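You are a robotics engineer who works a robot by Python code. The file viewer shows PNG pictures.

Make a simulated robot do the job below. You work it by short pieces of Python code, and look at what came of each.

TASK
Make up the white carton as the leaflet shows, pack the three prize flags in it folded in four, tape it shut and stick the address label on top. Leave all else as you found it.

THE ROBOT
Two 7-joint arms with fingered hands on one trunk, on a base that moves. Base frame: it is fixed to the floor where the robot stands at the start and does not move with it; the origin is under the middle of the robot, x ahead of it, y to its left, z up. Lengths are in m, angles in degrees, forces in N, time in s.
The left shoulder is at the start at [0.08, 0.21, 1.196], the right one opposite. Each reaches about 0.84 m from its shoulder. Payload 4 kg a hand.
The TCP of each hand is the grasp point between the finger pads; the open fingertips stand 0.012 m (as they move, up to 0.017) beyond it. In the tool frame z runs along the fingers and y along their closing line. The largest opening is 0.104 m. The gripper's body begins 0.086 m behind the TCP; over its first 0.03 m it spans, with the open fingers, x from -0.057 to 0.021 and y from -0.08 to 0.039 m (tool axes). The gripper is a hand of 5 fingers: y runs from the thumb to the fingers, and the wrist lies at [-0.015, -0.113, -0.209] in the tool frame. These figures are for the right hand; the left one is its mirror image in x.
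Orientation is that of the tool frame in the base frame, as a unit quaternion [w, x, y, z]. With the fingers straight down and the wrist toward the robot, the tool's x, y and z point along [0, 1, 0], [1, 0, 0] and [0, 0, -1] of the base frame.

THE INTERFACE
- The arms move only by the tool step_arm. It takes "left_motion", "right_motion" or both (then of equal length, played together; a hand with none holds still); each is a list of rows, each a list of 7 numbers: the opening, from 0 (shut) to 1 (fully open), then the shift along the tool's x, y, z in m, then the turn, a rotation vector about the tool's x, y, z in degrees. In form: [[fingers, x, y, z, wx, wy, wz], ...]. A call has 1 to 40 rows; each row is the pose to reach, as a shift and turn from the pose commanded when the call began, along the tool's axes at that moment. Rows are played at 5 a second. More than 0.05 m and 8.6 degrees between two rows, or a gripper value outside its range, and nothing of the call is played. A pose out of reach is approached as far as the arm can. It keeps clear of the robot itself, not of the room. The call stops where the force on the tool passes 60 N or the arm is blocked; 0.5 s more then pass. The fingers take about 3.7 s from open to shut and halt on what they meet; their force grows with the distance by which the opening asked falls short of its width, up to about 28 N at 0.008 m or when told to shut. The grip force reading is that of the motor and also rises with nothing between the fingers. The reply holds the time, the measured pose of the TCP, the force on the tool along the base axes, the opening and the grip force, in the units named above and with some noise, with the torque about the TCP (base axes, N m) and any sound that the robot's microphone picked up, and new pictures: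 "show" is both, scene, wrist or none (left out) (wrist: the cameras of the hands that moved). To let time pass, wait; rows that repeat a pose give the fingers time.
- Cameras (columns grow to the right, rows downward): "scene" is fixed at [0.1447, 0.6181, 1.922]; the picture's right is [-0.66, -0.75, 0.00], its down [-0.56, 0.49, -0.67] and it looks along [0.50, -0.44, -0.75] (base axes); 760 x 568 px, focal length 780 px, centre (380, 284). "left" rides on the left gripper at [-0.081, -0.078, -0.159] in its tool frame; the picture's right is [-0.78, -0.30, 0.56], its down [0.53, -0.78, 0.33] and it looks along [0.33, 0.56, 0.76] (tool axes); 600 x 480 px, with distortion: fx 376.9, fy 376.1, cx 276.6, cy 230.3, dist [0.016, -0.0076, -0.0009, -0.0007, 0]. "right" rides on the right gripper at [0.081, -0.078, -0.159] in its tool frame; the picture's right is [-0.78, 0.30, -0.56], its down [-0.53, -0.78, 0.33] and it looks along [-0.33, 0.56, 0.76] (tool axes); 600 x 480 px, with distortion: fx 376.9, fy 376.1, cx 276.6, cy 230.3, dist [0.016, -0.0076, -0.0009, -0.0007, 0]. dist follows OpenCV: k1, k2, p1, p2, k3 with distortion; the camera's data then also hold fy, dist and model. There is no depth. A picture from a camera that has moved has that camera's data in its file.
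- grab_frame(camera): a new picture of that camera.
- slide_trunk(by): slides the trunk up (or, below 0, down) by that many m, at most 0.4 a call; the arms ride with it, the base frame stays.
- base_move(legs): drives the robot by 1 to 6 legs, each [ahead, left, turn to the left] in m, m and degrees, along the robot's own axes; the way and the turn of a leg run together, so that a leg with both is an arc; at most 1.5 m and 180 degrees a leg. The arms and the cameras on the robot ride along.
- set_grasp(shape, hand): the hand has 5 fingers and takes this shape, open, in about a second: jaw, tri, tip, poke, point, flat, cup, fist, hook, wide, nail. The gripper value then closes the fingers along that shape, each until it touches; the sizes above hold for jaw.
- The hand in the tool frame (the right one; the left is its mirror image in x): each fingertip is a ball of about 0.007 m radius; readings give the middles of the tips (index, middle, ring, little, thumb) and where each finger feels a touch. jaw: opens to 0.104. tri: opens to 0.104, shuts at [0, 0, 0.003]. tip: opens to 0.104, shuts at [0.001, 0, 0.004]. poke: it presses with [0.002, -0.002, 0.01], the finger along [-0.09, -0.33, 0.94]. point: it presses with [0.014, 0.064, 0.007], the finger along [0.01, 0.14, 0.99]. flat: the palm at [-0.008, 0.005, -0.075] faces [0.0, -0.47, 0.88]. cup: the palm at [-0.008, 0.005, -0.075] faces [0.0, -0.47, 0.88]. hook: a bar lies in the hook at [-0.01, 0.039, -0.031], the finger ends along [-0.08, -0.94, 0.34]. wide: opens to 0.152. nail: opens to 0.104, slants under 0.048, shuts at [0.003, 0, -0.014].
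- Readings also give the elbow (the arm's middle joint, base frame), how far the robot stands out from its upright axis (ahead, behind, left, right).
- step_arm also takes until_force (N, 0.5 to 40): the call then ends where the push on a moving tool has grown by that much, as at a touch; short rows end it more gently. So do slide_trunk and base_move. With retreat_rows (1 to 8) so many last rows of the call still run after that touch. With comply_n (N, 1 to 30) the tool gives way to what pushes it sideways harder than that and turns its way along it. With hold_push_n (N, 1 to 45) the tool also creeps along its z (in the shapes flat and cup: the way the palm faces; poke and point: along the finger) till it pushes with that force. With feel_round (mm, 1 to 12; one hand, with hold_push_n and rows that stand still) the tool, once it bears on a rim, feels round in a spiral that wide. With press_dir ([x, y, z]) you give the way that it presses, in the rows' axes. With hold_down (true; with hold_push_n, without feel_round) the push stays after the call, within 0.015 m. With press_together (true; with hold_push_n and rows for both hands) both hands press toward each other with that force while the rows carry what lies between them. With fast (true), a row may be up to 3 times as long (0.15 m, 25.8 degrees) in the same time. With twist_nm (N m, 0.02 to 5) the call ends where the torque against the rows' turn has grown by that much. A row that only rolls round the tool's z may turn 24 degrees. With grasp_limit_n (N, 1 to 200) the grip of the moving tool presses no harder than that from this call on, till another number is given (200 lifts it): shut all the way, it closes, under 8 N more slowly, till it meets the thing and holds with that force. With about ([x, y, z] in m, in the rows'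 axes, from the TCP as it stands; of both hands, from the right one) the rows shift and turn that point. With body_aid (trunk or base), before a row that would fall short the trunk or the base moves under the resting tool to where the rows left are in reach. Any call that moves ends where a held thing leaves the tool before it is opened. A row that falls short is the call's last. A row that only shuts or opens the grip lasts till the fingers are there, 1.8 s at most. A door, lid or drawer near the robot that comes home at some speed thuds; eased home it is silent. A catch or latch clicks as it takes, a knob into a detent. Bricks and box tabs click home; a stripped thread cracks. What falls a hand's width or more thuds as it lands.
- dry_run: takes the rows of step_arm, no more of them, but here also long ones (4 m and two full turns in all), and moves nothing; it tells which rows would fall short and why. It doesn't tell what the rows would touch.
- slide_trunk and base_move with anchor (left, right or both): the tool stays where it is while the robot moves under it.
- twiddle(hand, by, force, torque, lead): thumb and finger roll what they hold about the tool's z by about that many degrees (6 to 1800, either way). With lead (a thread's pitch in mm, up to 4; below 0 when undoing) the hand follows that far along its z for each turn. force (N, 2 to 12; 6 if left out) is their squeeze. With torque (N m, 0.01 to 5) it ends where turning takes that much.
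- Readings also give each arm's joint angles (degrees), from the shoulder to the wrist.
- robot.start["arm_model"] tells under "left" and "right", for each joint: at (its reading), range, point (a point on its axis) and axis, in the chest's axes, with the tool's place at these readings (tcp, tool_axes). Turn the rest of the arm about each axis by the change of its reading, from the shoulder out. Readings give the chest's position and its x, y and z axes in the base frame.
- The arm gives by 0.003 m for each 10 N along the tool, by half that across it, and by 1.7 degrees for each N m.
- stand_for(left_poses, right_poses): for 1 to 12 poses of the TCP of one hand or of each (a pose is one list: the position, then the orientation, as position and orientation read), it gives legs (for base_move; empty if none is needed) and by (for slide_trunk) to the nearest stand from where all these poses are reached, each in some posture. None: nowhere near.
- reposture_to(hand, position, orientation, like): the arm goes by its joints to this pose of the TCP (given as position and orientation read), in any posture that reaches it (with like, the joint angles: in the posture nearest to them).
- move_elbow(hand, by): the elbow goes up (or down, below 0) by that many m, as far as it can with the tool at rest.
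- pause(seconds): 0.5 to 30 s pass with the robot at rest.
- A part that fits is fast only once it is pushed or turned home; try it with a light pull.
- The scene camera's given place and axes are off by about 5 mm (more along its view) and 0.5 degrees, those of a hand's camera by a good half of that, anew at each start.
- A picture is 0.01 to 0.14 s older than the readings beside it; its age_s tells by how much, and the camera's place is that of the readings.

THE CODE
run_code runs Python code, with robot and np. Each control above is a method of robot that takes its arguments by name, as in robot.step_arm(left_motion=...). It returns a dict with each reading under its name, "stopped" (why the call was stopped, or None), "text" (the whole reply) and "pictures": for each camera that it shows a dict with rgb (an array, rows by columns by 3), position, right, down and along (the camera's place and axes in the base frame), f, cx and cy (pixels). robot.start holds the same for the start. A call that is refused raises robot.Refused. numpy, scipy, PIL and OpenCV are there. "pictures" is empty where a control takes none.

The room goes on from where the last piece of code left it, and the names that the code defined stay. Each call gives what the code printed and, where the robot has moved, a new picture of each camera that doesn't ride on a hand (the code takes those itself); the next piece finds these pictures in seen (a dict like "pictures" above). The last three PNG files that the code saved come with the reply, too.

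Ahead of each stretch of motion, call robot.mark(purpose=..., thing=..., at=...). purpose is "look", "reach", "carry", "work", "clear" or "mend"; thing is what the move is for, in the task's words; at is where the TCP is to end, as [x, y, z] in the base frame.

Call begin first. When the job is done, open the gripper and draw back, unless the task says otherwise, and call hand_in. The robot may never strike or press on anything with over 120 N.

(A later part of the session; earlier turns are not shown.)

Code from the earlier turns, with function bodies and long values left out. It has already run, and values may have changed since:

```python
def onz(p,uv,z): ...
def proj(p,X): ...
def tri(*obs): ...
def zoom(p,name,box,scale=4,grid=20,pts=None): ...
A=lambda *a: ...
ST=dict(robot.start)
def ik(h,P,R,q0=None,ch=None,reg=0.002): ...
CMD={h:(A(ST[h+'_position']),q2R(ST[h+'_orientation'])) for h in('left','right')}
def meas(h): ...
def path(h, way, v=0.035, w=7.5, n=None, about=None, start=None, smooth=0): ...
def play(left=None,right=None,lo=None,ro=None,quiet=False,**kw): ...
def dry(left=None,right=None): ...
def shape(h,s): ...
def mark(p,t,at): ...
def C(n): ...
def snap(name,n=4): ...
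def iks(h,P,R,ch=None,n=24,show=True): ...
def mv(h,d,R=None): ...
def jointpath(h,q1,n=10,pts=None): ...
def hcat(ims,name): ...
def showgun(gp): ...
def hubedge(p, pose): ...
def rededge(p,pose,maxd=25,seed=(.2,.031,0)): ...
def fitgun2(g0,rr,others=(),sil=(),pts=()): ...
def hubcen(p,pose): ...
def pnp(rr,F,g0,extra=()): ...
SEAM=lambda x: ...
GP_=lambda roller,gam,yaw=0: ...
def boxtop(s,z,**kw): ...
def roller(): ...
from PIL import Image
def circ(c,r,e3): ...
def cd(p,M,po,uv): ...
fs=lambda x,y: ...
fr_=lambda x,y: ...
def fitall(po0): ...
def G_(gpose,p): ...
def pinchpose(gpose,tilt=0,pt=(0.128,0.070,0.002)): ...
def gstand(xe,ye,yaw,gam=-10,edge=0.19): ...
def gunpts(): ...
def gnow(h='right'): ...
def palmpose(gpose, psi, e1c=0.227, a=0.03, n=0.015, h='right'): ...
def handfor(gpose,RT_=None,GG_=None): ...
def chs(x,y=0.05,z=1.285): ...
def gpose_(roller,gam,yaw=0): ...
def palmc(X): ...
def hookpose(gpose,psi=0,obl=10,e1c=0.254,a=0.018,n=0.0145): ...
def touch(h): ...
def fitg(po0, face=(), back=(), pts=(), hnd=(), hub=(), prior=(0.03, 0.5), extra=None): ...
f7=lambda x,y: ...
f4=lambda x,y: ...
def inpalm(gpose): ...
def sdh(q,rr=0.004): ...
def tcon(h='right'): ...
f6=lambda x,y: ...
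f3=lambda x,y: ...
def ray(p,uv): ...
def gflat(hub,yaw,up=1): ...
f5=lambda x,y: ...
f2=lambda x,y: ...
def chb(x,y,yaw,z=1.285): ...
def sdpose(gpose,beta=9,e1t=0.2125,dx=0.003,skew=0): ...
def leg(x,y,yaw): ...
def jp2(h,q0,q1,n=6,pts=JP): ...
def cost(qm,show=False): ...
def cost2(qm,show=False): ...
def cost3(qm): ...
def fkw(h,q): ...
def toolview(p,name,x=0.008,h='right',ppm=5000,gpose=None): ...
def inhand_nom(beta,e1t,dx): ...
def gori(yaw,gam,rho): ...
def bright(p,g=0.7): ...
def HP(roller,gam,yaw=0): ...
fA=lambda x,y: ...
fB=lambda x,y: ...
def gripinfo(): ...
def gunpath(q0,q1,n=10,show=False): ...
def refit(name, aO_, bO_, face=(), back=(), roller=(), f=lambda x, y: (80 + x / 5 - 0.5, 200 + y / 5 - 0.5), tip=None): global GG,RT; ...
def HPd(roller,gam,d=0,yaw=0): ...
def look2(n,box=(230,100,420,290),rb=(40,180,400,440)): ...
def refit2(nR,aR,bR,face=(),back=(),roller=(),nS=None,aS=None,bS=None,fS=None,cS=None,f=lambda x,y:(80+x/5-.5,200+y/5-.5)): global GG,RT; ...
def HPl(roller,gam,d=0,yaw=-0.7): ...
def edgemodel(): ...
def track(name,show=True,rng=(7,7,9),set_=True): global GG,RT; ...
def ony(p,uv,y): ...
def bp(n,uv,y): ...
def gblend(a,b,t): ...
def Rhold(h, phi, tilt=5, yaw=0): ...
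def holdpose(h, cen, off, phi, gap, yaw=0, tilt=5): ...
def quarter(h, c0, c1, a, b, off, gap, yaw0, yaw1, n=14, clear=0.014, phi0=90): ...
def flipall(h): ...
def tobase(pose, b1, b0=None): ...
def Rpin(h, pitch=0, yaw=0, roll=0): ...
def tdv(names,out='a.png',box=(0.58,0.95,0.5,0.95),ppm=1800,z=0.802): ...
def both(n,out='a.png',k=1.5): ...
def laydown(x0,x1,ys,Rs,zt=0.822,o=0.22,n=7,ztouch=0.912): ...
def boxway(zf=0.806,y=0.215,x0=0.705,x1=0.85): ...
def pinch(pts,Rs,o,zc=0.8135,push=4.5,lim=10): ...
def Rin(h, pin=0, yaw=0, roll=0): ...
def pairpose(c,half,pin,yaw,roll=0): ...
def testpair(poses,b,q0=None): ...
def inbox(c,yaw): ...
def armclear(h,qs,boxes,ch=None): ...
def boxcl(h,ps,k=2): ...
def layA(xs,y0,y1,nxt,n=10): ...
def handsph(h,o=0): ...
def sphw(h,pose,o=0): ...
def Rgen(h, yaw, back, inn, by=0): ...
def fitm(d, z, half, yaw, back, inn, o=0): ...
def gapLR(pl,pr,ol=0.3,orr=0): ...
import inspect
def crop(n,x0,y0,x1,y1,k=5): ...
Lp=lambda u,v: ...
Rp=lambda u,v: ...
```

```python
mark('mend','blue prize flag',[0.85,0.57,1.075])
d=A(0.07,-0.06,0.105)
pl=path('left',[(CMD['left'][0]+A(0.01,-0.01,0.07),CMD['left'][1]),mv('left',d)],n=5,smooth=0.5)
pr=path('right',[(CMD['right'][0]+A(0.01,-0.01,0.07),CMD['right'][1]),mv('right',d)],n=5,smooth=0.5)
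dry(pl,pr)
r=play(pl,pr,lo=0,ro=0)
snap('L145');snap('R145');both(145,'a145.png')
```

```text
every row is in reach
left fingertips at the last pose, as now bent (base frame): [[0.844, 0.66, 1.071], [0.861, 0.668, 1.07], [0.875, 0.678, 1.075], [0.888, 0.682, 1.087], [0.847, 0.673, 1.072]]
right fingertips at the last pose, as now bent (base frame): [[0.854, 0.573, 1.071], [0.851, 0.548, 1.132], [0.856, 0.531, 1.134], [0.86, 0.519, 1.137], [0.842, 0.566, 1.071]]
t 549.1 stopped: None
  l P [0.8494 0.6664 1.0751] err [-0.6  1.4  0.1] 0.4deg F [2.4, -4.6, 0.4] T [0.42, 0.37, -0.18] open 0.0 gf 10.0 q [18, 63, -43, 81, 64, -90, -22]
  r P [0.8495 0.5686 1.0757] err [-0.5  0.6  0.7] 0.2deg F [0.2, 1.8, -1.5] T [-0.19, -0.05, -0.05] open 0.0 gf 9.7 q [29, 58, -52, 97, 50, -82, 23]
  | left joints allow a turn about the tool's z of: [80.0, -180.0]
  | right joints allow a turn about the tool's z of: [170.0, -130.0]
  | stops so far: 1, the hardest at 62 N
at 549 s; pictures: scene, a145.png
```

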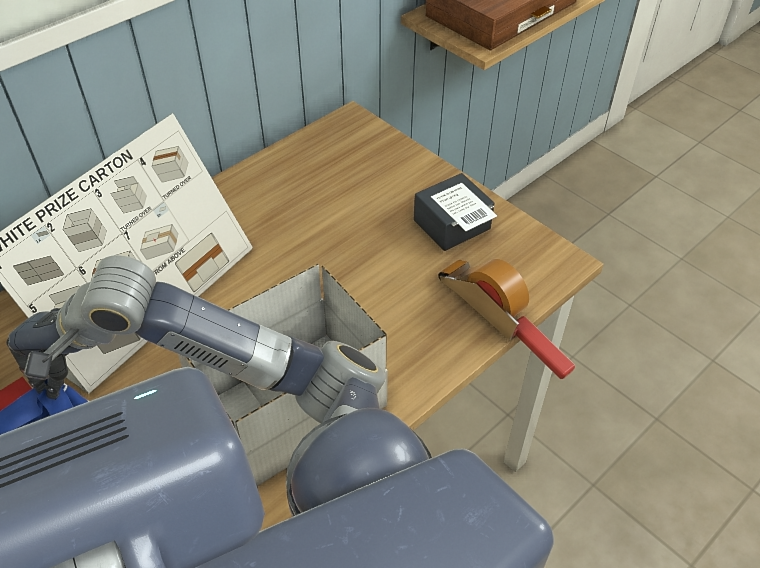

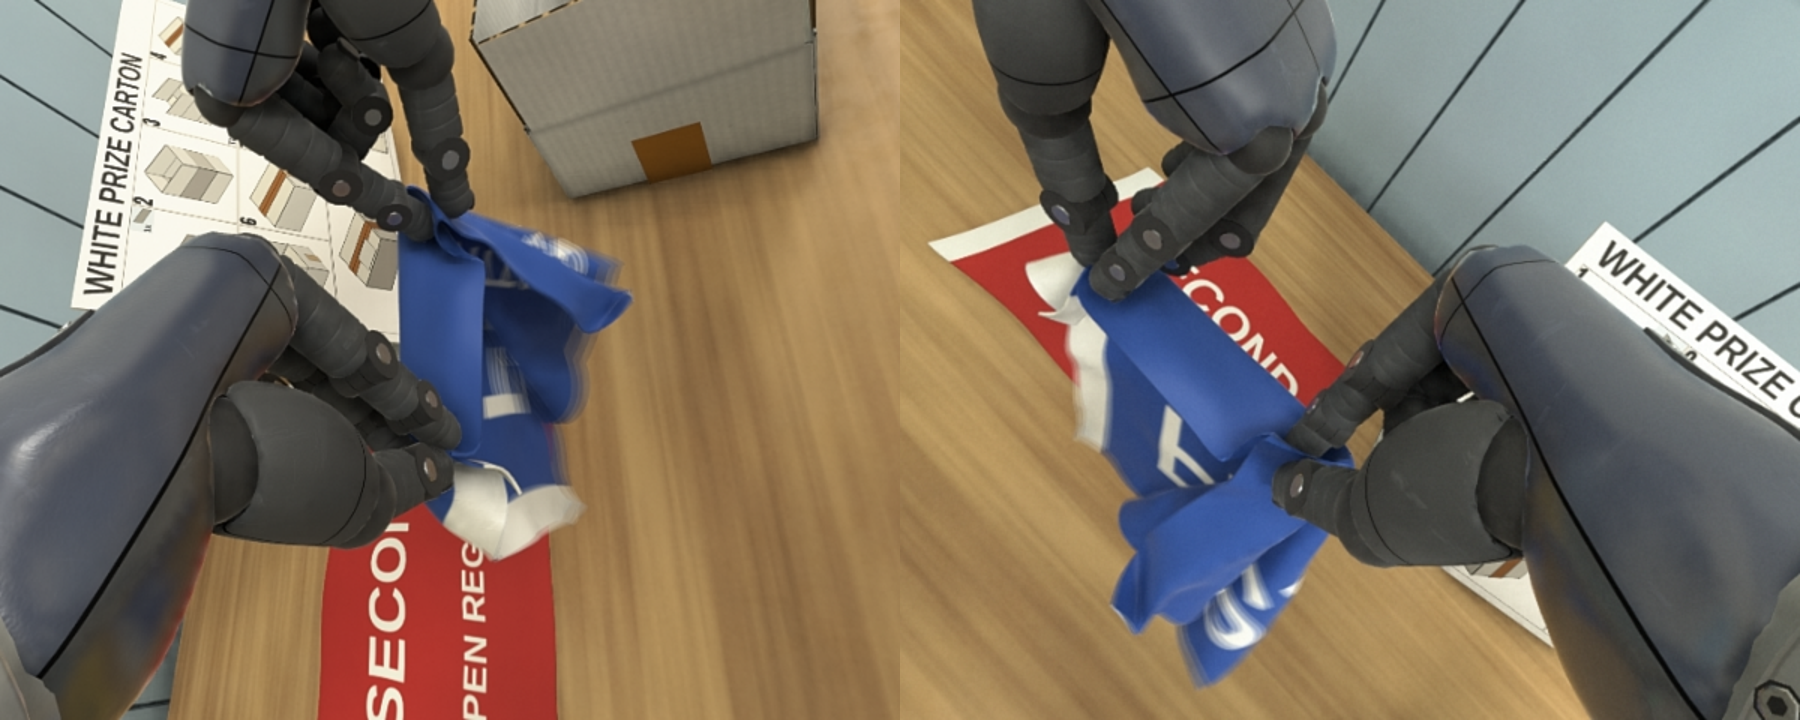

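```python
mark('mend','blue prize flag',[0.66,0.70,0.825])
def way(h,ds): return [(CMD[h][0]+A(d),CMD[h][1]) for d in ds]
ds=[(0,0,-0.04),(-0.07,0.05,-0.15),(-0.16,0.115,-0.235),(-0.19,0.135,-0.25)]
pl=path('left',way('left',ds),n=11,smooth=0.5);pr=path('right',way('right',ds),n=11,smooth=0.5)
# let go, rise
ul=path('left',[(pl[-1][0]+A(0,0,0.03),pl[-1][1]),(A(0.70,0.83,0.93),Rgen('left',45,0,0))],start=pl[-1],n=5,smooth=0.5)
ur=path('right',[(pr[-1][0]+A(0,0,0.03),pr[-1][1]),(A(0.73,0.63,0.93),Rgen('right',25,0,0))],start=pr[-1],n=5,smooth=0.5)
PL=pl+[pl[-1]]+ul;PR=pr+[pr[-1]]+ur;oo=[0]*11+[0.25]*6
dry(PL,PR)
r=play(PL,PR,lo=oo,ro=oo)
snap('L146');snap('R146');both(146,'a146.png');tdv(['L146','R146'],'t146.png',box=(0.58,0.95,0.48,0.93))
```

```text
every row is in reach
left fingertips at the last pose, as now bent (base frame): [[0.697, 0.824, 0.925], [0.71, 0.837, 0.924], [0.72, 0.851, 0.929], [0.731, 0.859, 0.941], [0.696, 0.837, 0.926]]
right fingertips at the last pose, as now bent (base frame): [[0.734, 0.634, 0.925], [0.731, 0.622, 0.989], [0.736, 0.606, 0.995], [0.74, 0.594, 1.0], [0.722, 0.627, 0.926]]
t 554.6 stopped: None
  l P [0.7008 0.8315 0.9289] err [ 0.8  1.5 -1.1] 0.1deg F [0.5, -0.9, -1.8] T [-0.02, 0.08, -0.16] open 0.0267 gf 0.0 q [71, 13, -58, 117, 41, -97, -40]
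  r P [0.7297 0.6306 0.9304] err [-0.3  0.6  0.4] 0.2deg F [-1.0, 0.5, -0.4] T [-0.27, -0.05, -0.1] open 0.0244 gf 0.1 q [93, -27, -112, 111, -17, -83, -16]
  | left joints allow a turn about the tool's z of: [190.0, -120.0]
  | right joints allow a turn about the tool's z of: [130.0, -30.0]
  | stops so far: 1, the hardest at 62 N
at 555 s; pictures: scene, a146.png, t.png, t146.png
```

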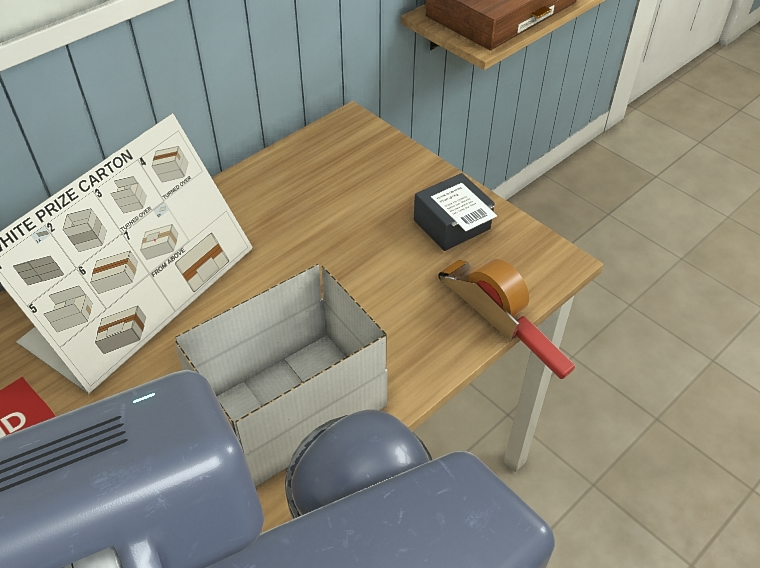

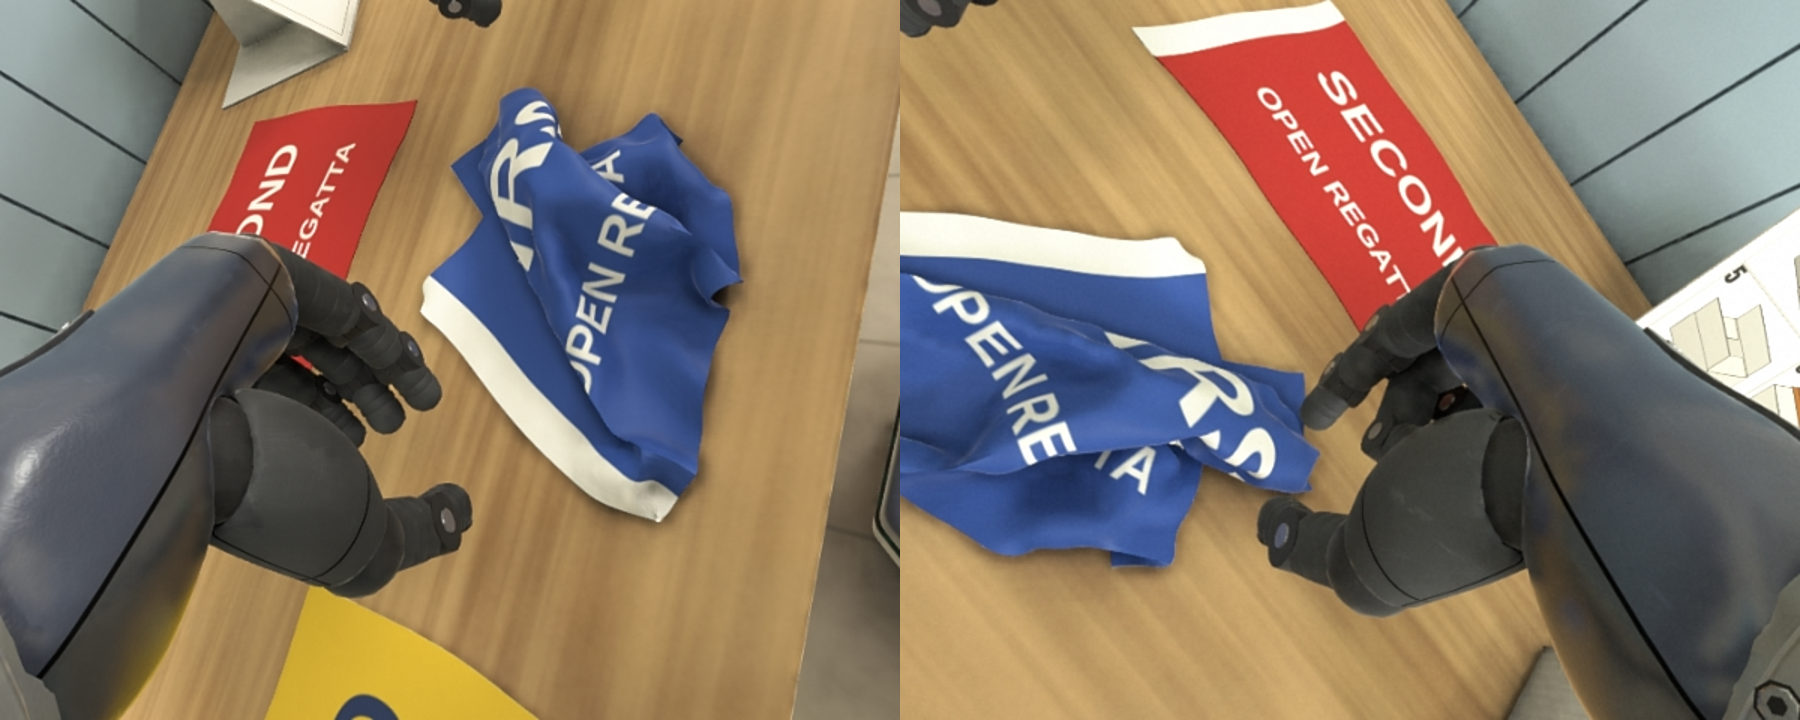

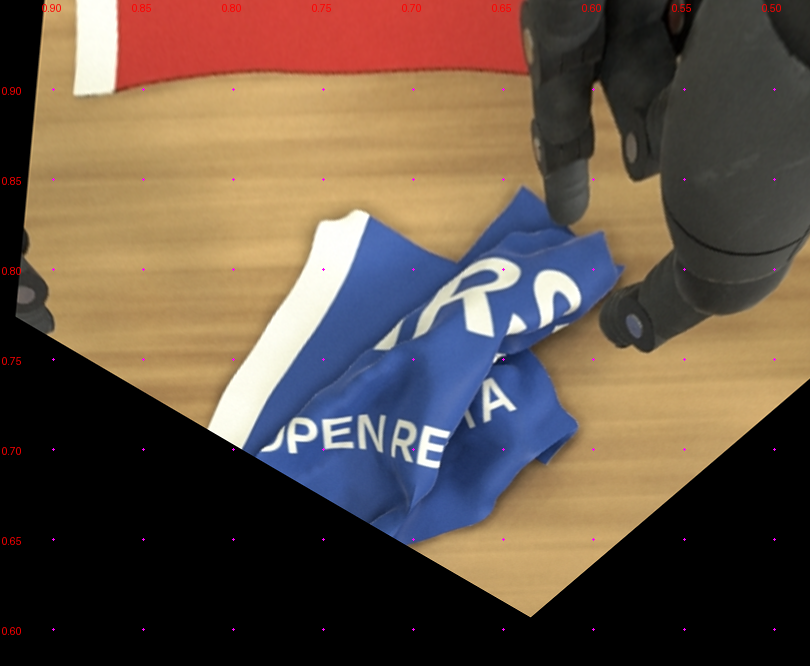

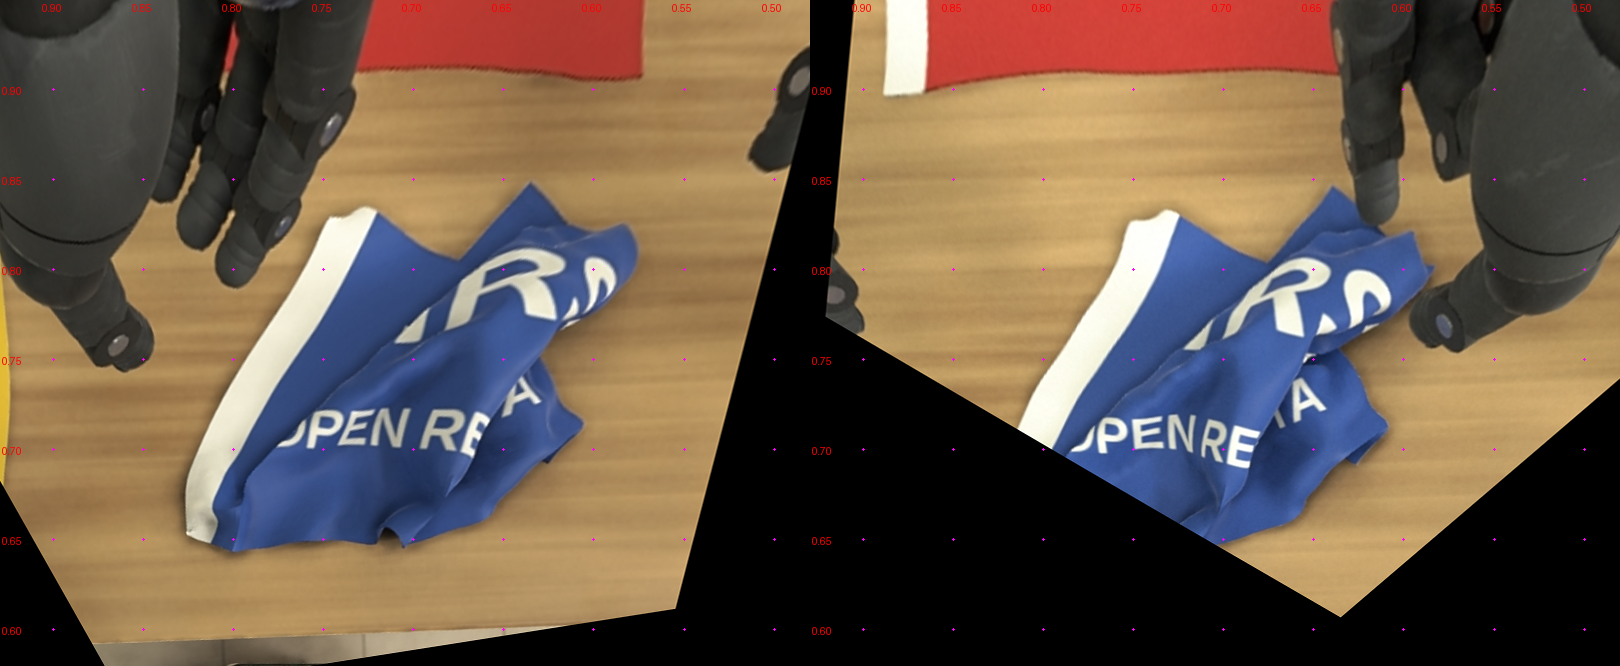

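```python
shape('right','jaw')
mark('mend','blue prize flag',[0.821,0.725,0.8135])
RL=Rgen('left',27,0,0)
pl=path('left',[(A(0.815,0.735,0.875),RL),(A(0.821,0.725,0.836),RL)],smooth=0.4)
pr=path('right',[(A(0.80,0.555,0.93),Rgen('right',15,0,0))],n=len(pl))
print([gapLR(a,b,0.33,0.5) for a,b in zip(pl,pr)])
dry(pl,pr)
r=play(pl,pr,lo=0.33,ro=list(np.linspace(0.85,0.3,len(pl))))
snap('L147');snap('R147');both(147,'a147.png')
```

```text
right jaw [[0.0063, 0.0561, 0.0033], [-0.0108, 0.0556, 0.004], [-0.0266, 0.0502, 0.0022], [-0.0434, 0.0477, -0.0142], [-0.0001, -0.0589, 0.0023]] None
[np.float64(0.101), np.float64(0.083), np.float64(0.068), np.float64(0.056), np.float64(0.055), np.float64(0.077)]
every row is in reach
left fingertips at the last pose, as now bent (base frame): [[0.836, 0.711, 0.832], [0.844, 0.726, 0.832], [0.852, 0.74, 0.836], [0.861, 0.752, 0.848], [0.802, 0.735, 0.833]]
right fingertips at the last pose, as now bent (base frame): [[0.852, 0.575, 0.927], [0.855, 0.559, 0.927], [0.856, 0.542, 0.929], [0.856, 0.526, 0.945], [0.743, 0.54, 0.929]]
t 558.1 stopped: None
  l P [0.8213 0.726  0.8353] err [ 0.3  1.  -0.7] 0.3deg F [1.7, -3.9, -0.8] T [0.59, 0.22, 0.03] open 0.0339 gf 0.0 q [38, 23, -61, 90, 21, -63, -2]
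  r P [0.7989 0.5555 0.9304] err [-1.1  0.5  0.4] 0.1deg F [-0.7, 0.8, -0.4] T [-0.25, -0.13, -0.13] open 0.0307 gf 0.1 q [106, -56, -90, 104, -31, -71, -45]
  | left joints allow a turn about the tool's z of: [160.0, -180.0]
  | right joints allow a turn about the tool's z of: [80.0, 0.0]
  | stops so far: 1, the hardest at 62 N
at 558 s; pictures: scene, a147.png
```

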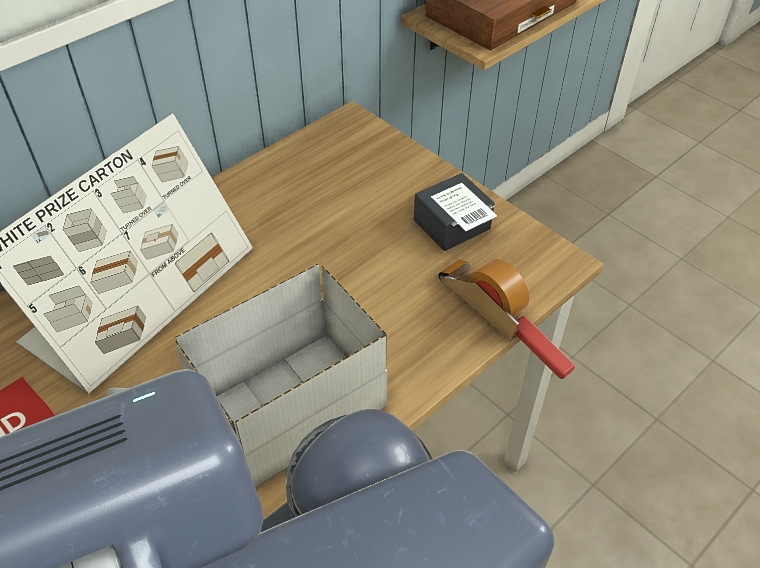

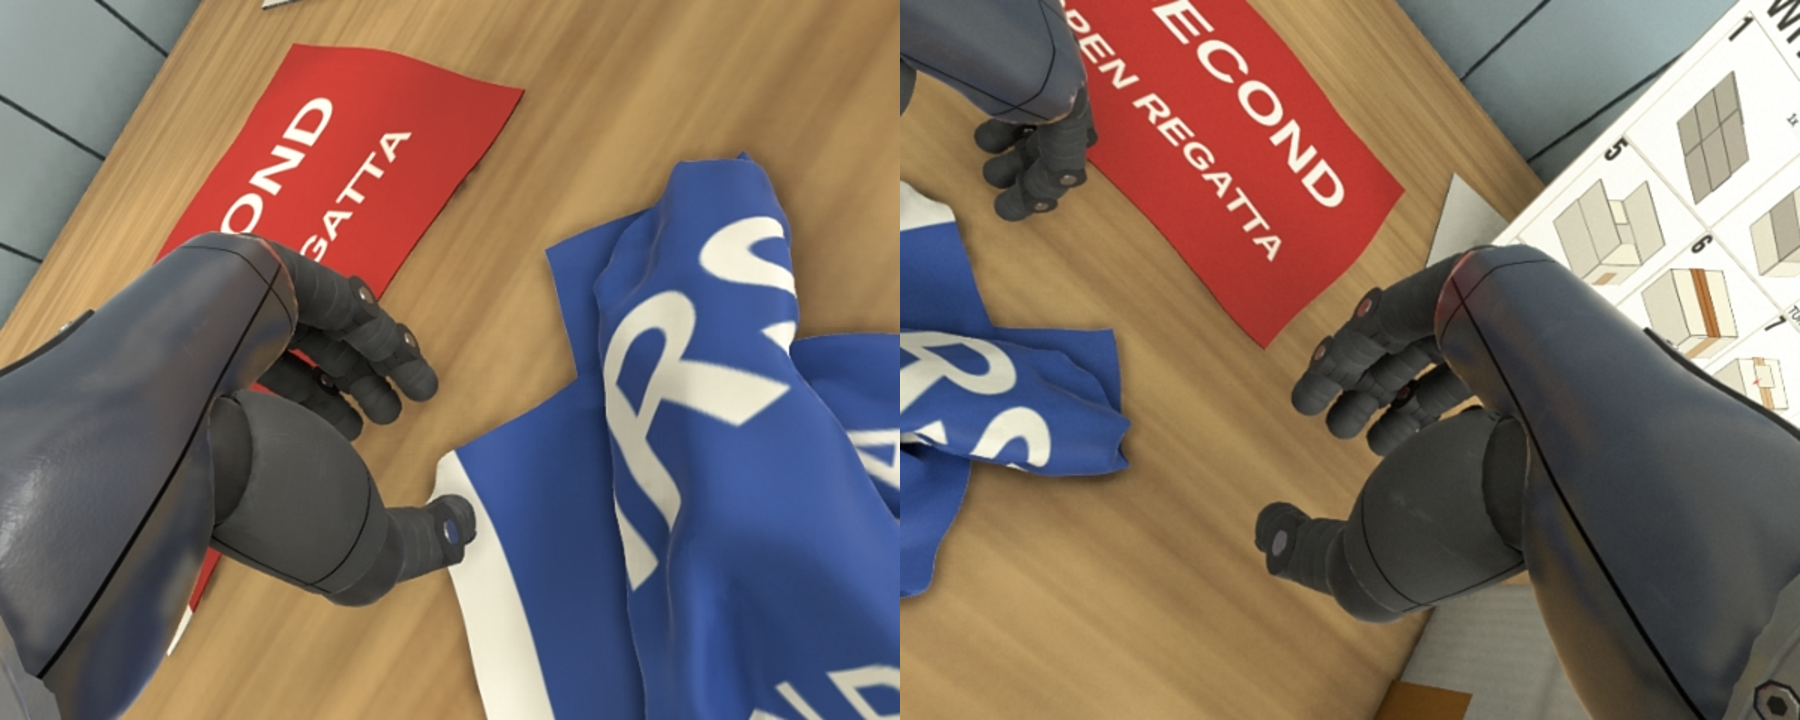

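```python
print(ST['right_elbow'],ST['left_elbow'])
def tipsw(h,pose=None):
    P,R=pose or meas(h);return np.array([P+R@A(t) for t in ST[h+'_fingertips']])
T=tipsw('left');T[:,2]=0.801;print(T)
zoom(C('L147'),'z147.png',(200,180,460,440),4,0,T)
```

```text
[0.44, 0.666, 1.085] [0.464, 0.921, 0.97]
[[0.8394 0.7095 0.801 ]
 [0.8475 0.7247 0.801 ]
 [0.856  0.7388 0.801 ]
 [0.8648 0.7501 0.801 ]
 [0.799  0.7376 0.801 ]]
at 558 s; pictures: z147.png
```

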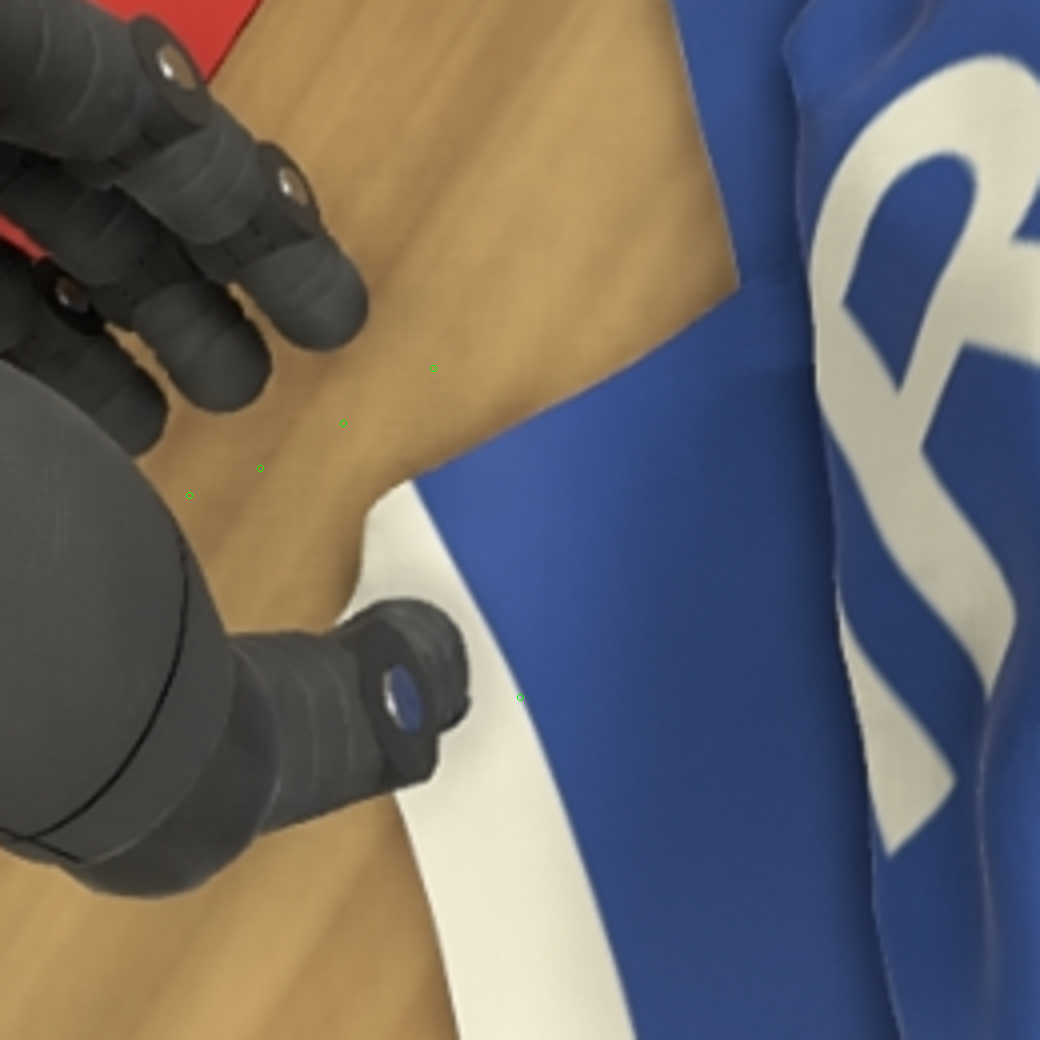

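```python
r=pinch({'left':(0.8195,0.723)},{'left':RL},0.33)
snap('L148');snap('R148');both(148,'a148.png')
```

```text
t 561.4 stopped: None
  l P [0.8199 0.7236 0.814 ] err [0.4 0.6 0.5] 0.5deg F [1.4, -2.5, 5.5] T [0.5, 0.3, 0.09] open 0.0 gf 10.4 q [38, 21, -61, 87, 20, -59, -3]
  | left_mean force: [1.22, -2.39, 4.64]
  | right_mean force: [-0.71, 0.82, -0.4]
  | left joints allow a turn about the tool's z of: [140.0, -100.0]
  | stops so far: 1, the hardest at 62 N
left [[-0.0054, 0.0049, 0.0046], [0.0119, 0.0041, 0.0042], [0.0258, -0.0007, 0.0001], [0.0417, 0.0015, -0.0124], [0.001, -0.0088, 0.0036]]
at 562 s; pictures: scene, a148.png
```

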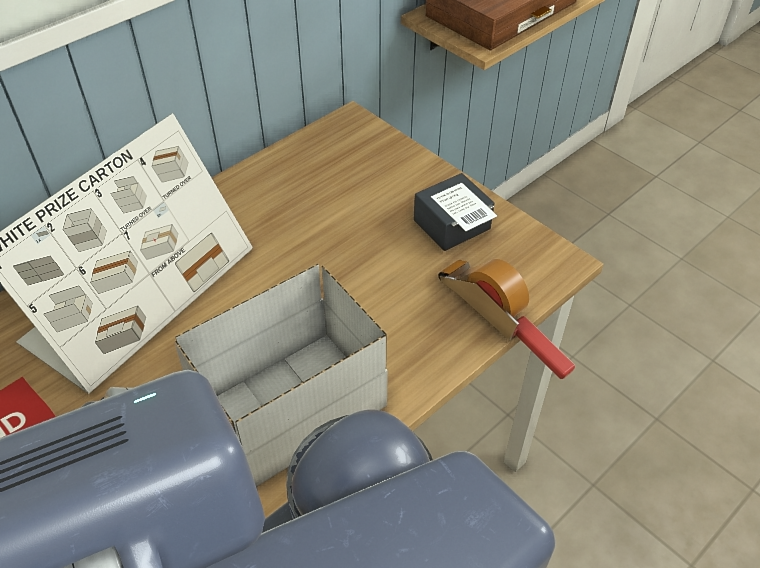

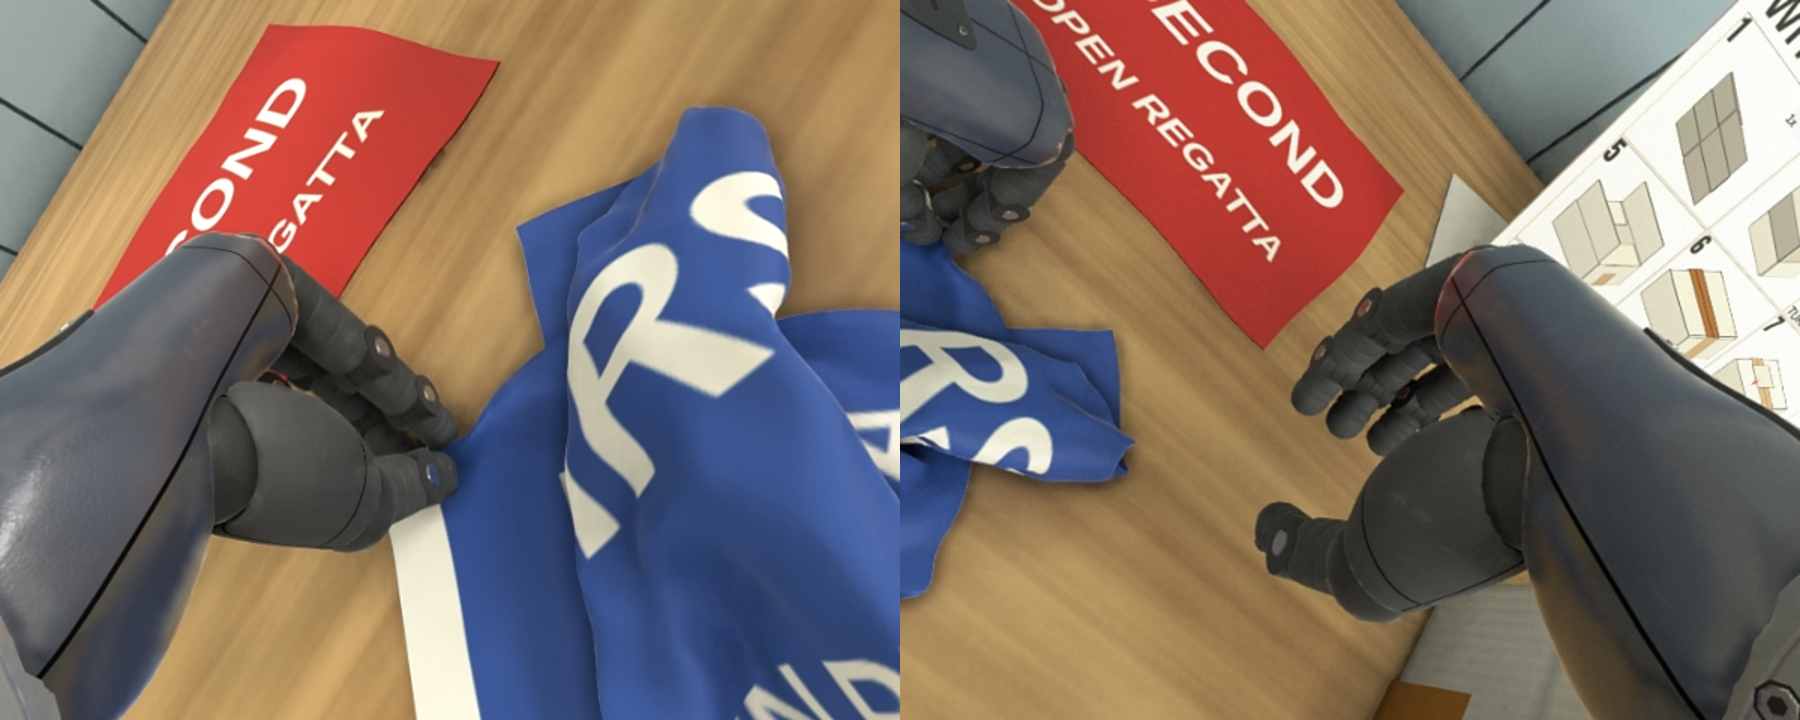

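```python
mark('mend','blue prize flag',[0.825,0.885,0.85])
pl=path('left',[(A(0.822,0.735,0.84),RL),(A(0.83,0.885,0.85),Rgen('left',15,0,0))],v=0.025,smooth=0.4)
dry(pl)
r=play(pl,lo=0)
snap('L149');snap('R149');both(149,'a149.png');tdv(['L149','R149'],'t149.png',box=(0.58,0.95,0.48,0.93))
```

```text
every row is in reach
left fingertips at the last pose, as now bent (base frame): [[0.833, 0.878, 0.843], [0.837, 0.894, 0.844], [0.837, 0.911, 0.848], [0.842, 0.925, 0.86], [0.821, 0.888, 0.844]]
t 563.9 stopped: None
  l P [0.8303 0.8856 0.8477] err [ 0.3  0.6 -2.3] 0.5deg F [2.7, -3.4, 0.2] T [0.49, 0.33, 0.13] open 0.0 gf 10.2 q [55, 23, -53, 90, 28, -68, -14]
  | left joints allow a turn about the tool's z of: [160.0, -120.0]
  | stops so far: 1, the hardest at 62 N
at 564 s; pictures: scene, a149.png, t.png, t149.png
```

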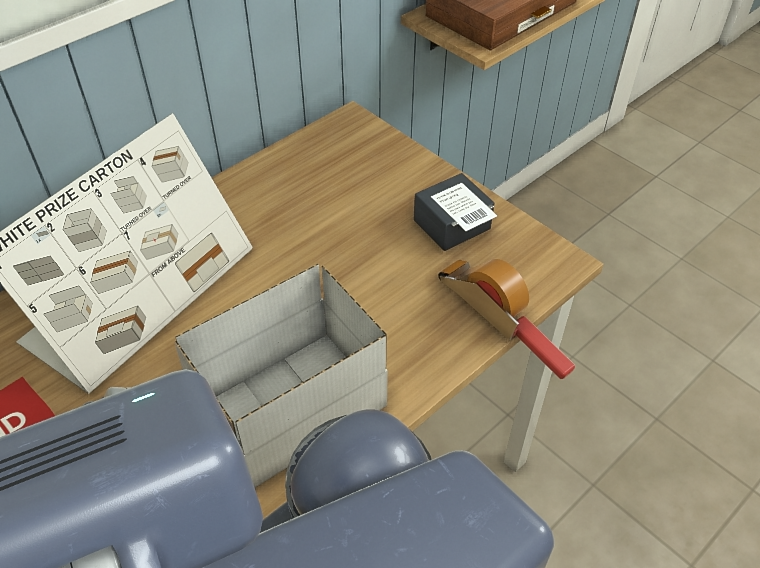

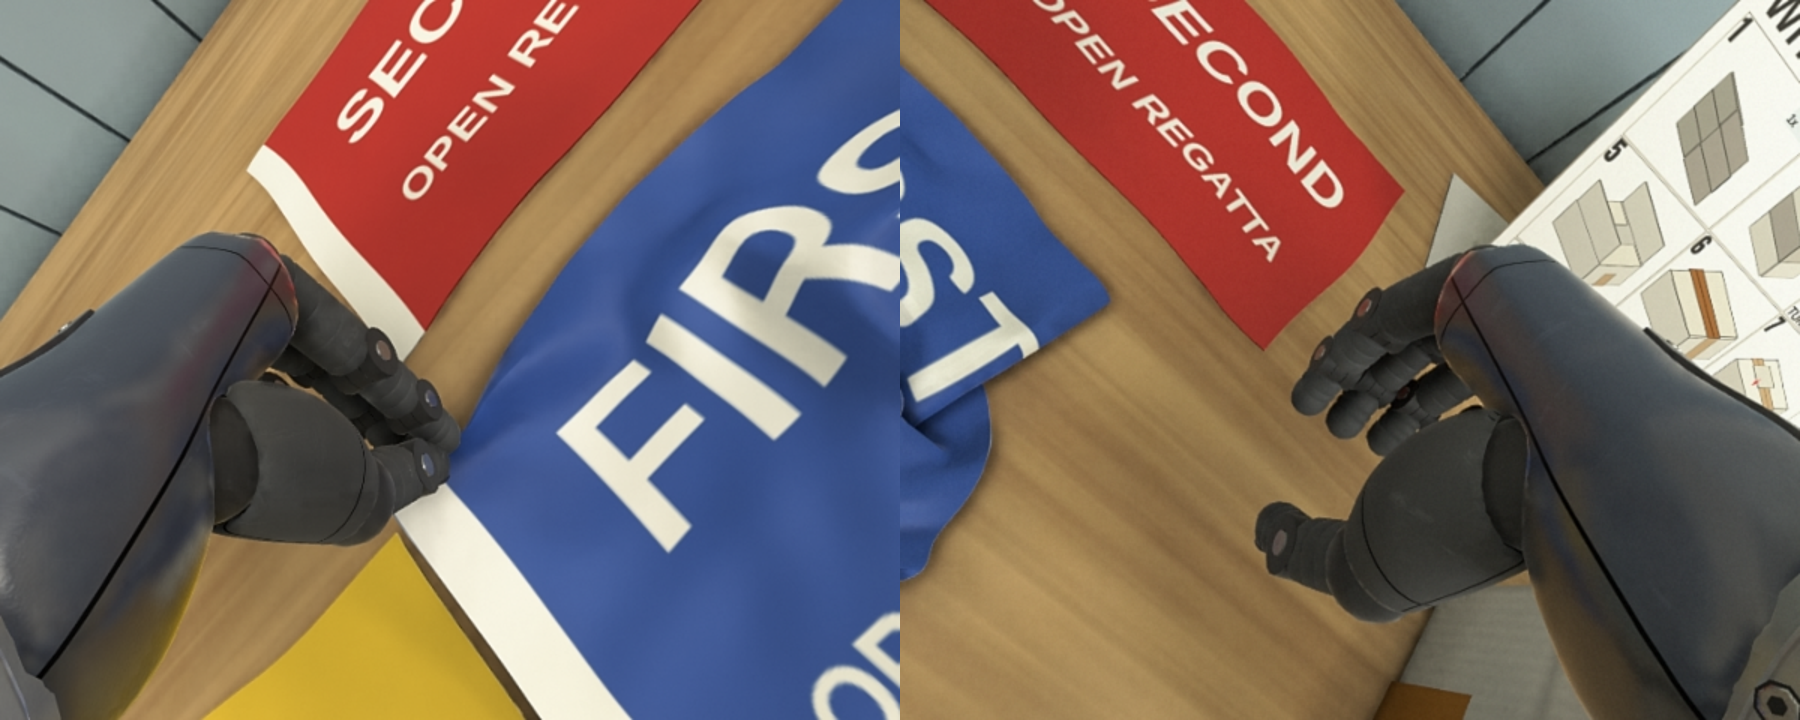

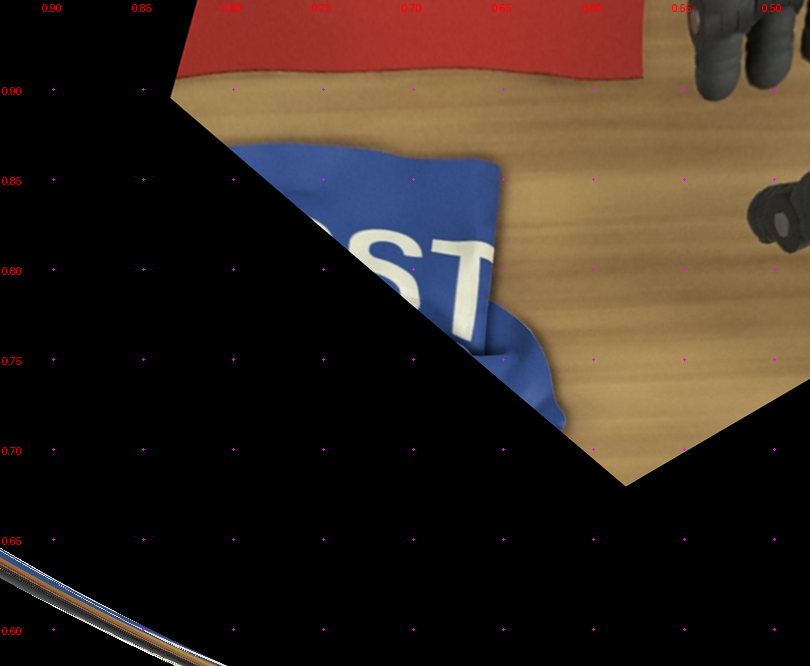

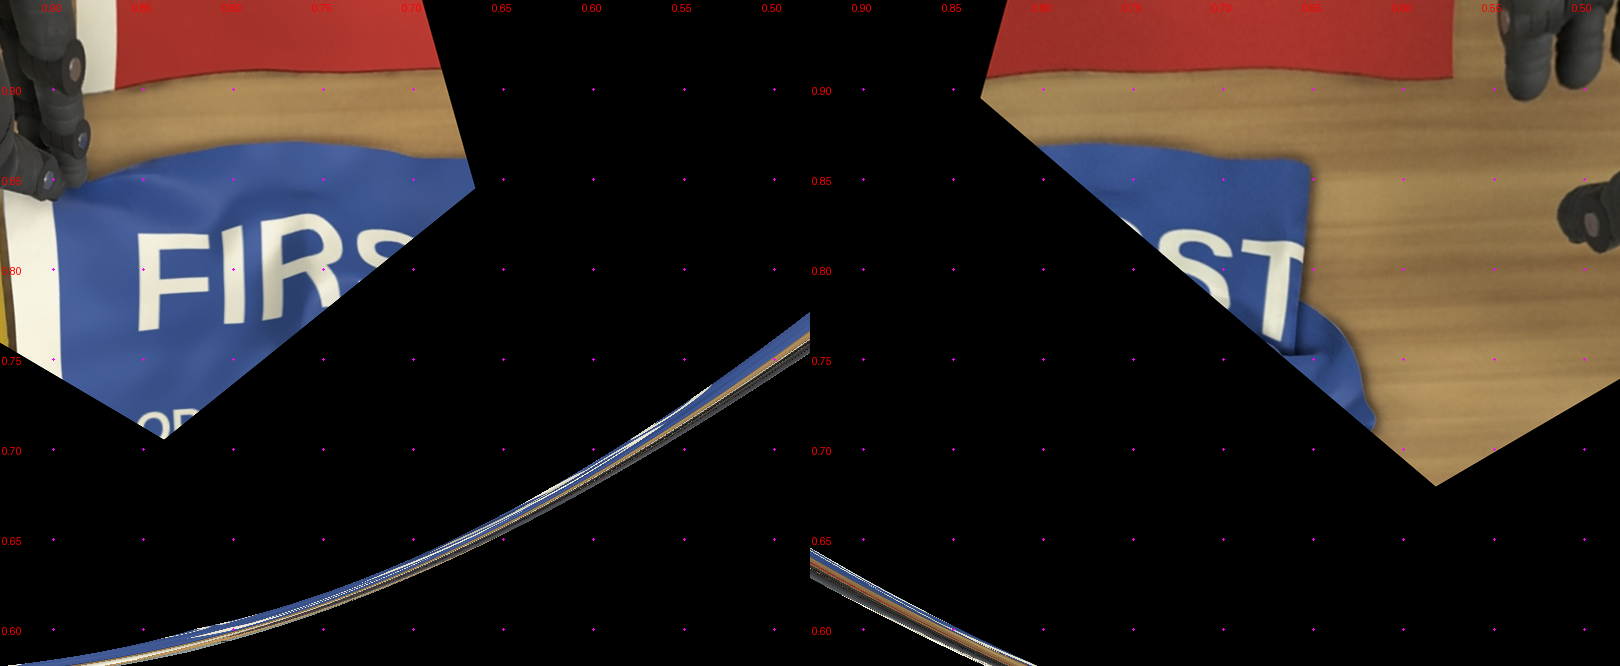

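```python
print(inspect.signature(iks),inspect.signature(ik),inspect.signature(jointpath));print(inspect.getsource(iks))
mark('mend','blue prize flag',[0.85,0.885,0.822])
R1=Rgen('left',10,0,0)
a=path('left',[(A(0.848,0.885,0.822),R1)],n=2)
b=path('left',[(A(0.85,0.885,0.86),R1),(A(0.85,0.83,0.94),Rin('left'))],start=a[-1],smooth=0.5)
PL=a+[a[-1]]+b
dry(PL)
r=play(PL,lo=[0,0]+[0.25]*(len(b)+1))
snap('L150');tdv(['L150'],'t150.png',box=(0.58,0.95,0.52,0.97))
```

```text
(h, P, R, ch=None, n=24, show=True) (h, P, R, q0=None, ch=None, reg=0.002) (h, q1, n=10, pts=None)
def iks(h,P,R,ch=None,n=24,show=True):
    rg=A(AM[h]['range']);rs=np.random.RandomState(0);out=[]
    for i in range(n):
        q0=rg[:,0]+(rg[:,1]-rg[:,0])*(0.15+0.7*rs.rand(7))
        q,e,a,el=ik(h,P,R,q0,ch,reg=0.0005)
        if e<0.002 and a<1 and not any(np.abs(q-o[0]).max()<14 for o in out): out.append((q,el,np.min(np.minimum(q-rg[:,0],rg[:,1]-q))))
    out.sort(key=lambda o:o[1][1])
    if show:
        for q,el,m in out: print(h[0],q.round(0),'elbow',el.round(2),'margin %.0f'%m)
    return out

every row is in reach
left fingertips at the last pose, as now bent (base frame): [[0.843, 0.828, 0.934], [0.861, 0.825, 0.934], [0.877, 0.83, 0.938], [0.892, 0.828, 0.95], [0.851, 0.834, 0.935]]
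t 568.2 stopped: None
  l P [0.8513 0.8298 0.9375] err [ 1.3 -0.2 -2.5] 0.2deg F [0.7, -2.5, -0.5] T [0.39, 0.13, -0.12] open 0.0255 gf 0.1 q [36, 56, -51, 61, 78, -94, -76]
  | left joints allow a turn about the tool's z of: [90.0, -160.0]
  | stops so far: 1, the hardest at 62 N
at 568 s; pictures: scene, t.png, t150.png
```

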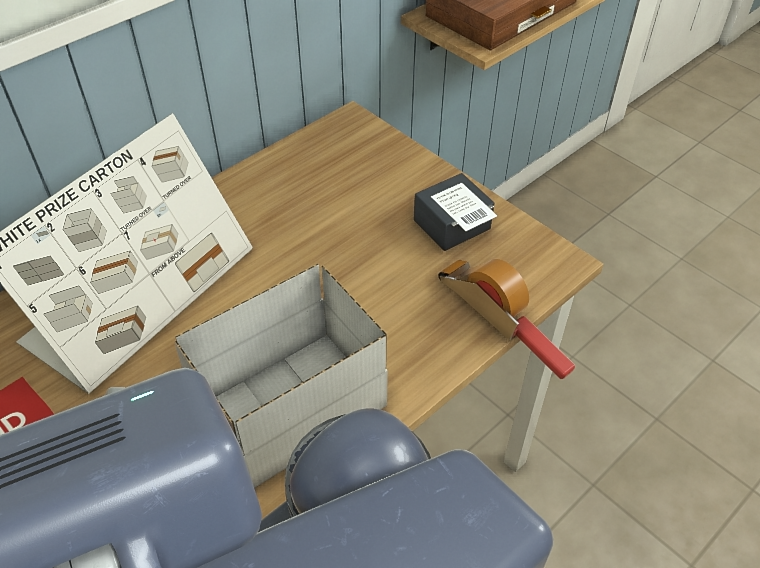

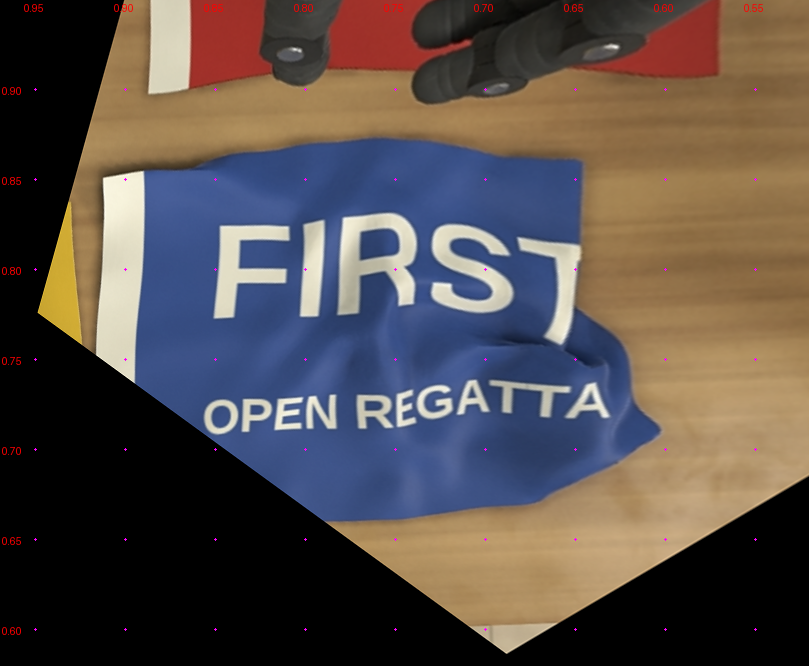

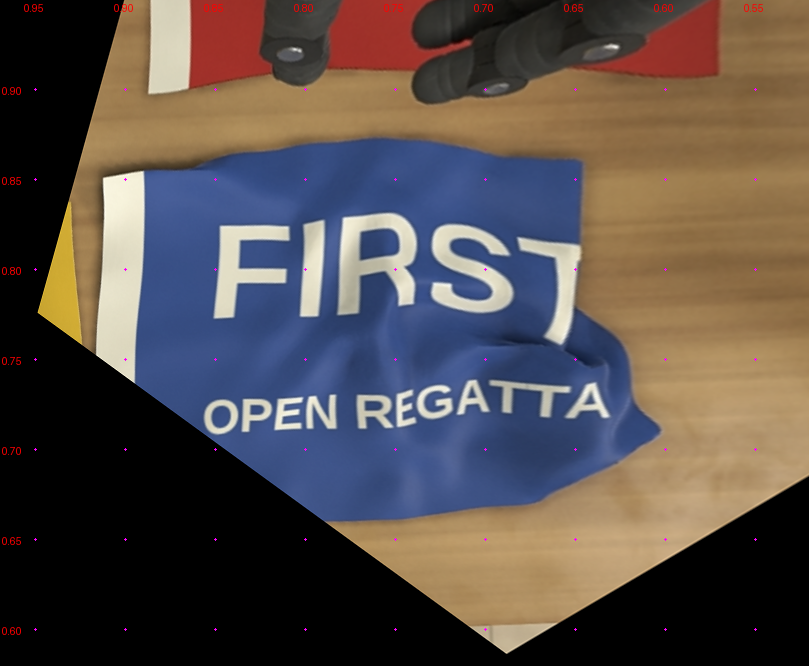

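```python
tgt=(A(0.69,0.72,0.90),Rin('right'))
o=iks('right',*tgt)
print(ST['right_joint angles'])
pr=path('right',[tgt])
dry(None,pr)
```

```text
r [  15.   82. -112.   91.  -87.   32.  161.] elbow [0.67 0.33 1.22] margin 11
r [  7.  33. -53.  91.  50. -80. -37.] elbow [0.54 0.39 0.99] margin 35
r [ -2.  28. -38.  91.  44. -85. -42.] elbow [0.51 0.42 0.98] margin 30
r [  -5.   27.  -33.   91. -138.   87.  137.] elbow [0.51 0.42 0.97] margin 26
r [ -18.   24.  -16.   91. -144.   90.  132.] elbow [0.49 0.45 0.97] margin 20
r [-25.  24.  -7.  91.  34. -92. -50.] elbow [0.48 0.46 0.97] margin 23
r [-40.  24.  13.  91.  27. -95. -55.] elbow [0.47 0.49 0.97] margin 20
r [-56.  27.  34.  91.  19. -98. -62.] elbow [0.45 0.53 0.97] margin 17
r [ 102.  -47. -103.   91.   -8. -100.  -86.] elbow [0.41 0.64 1.04] margin 5
r [-80.  60.  90.  91. 157.  97.  81.] elbow [0.41 0.68 1.1 ] margin 7
r [100. -66. -84.  91. 151.  94.  76.] elbow [0.42 0.7  1.13] margin 0
[106.3, -56.7, -90.7, 104.9, -31.5, -71.8, -45.8]
every row is in reach
right fingertips at the last pose, as now bent (base frame): [[0.683, 0.743, 0.896], [0.7, 0.743, 0.896], [0.716, 0.743, 0.9], [0.732, 0.746, 0.912], [0.689, 0.697, 0.897]]
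at 568 s; pictures: scene
```

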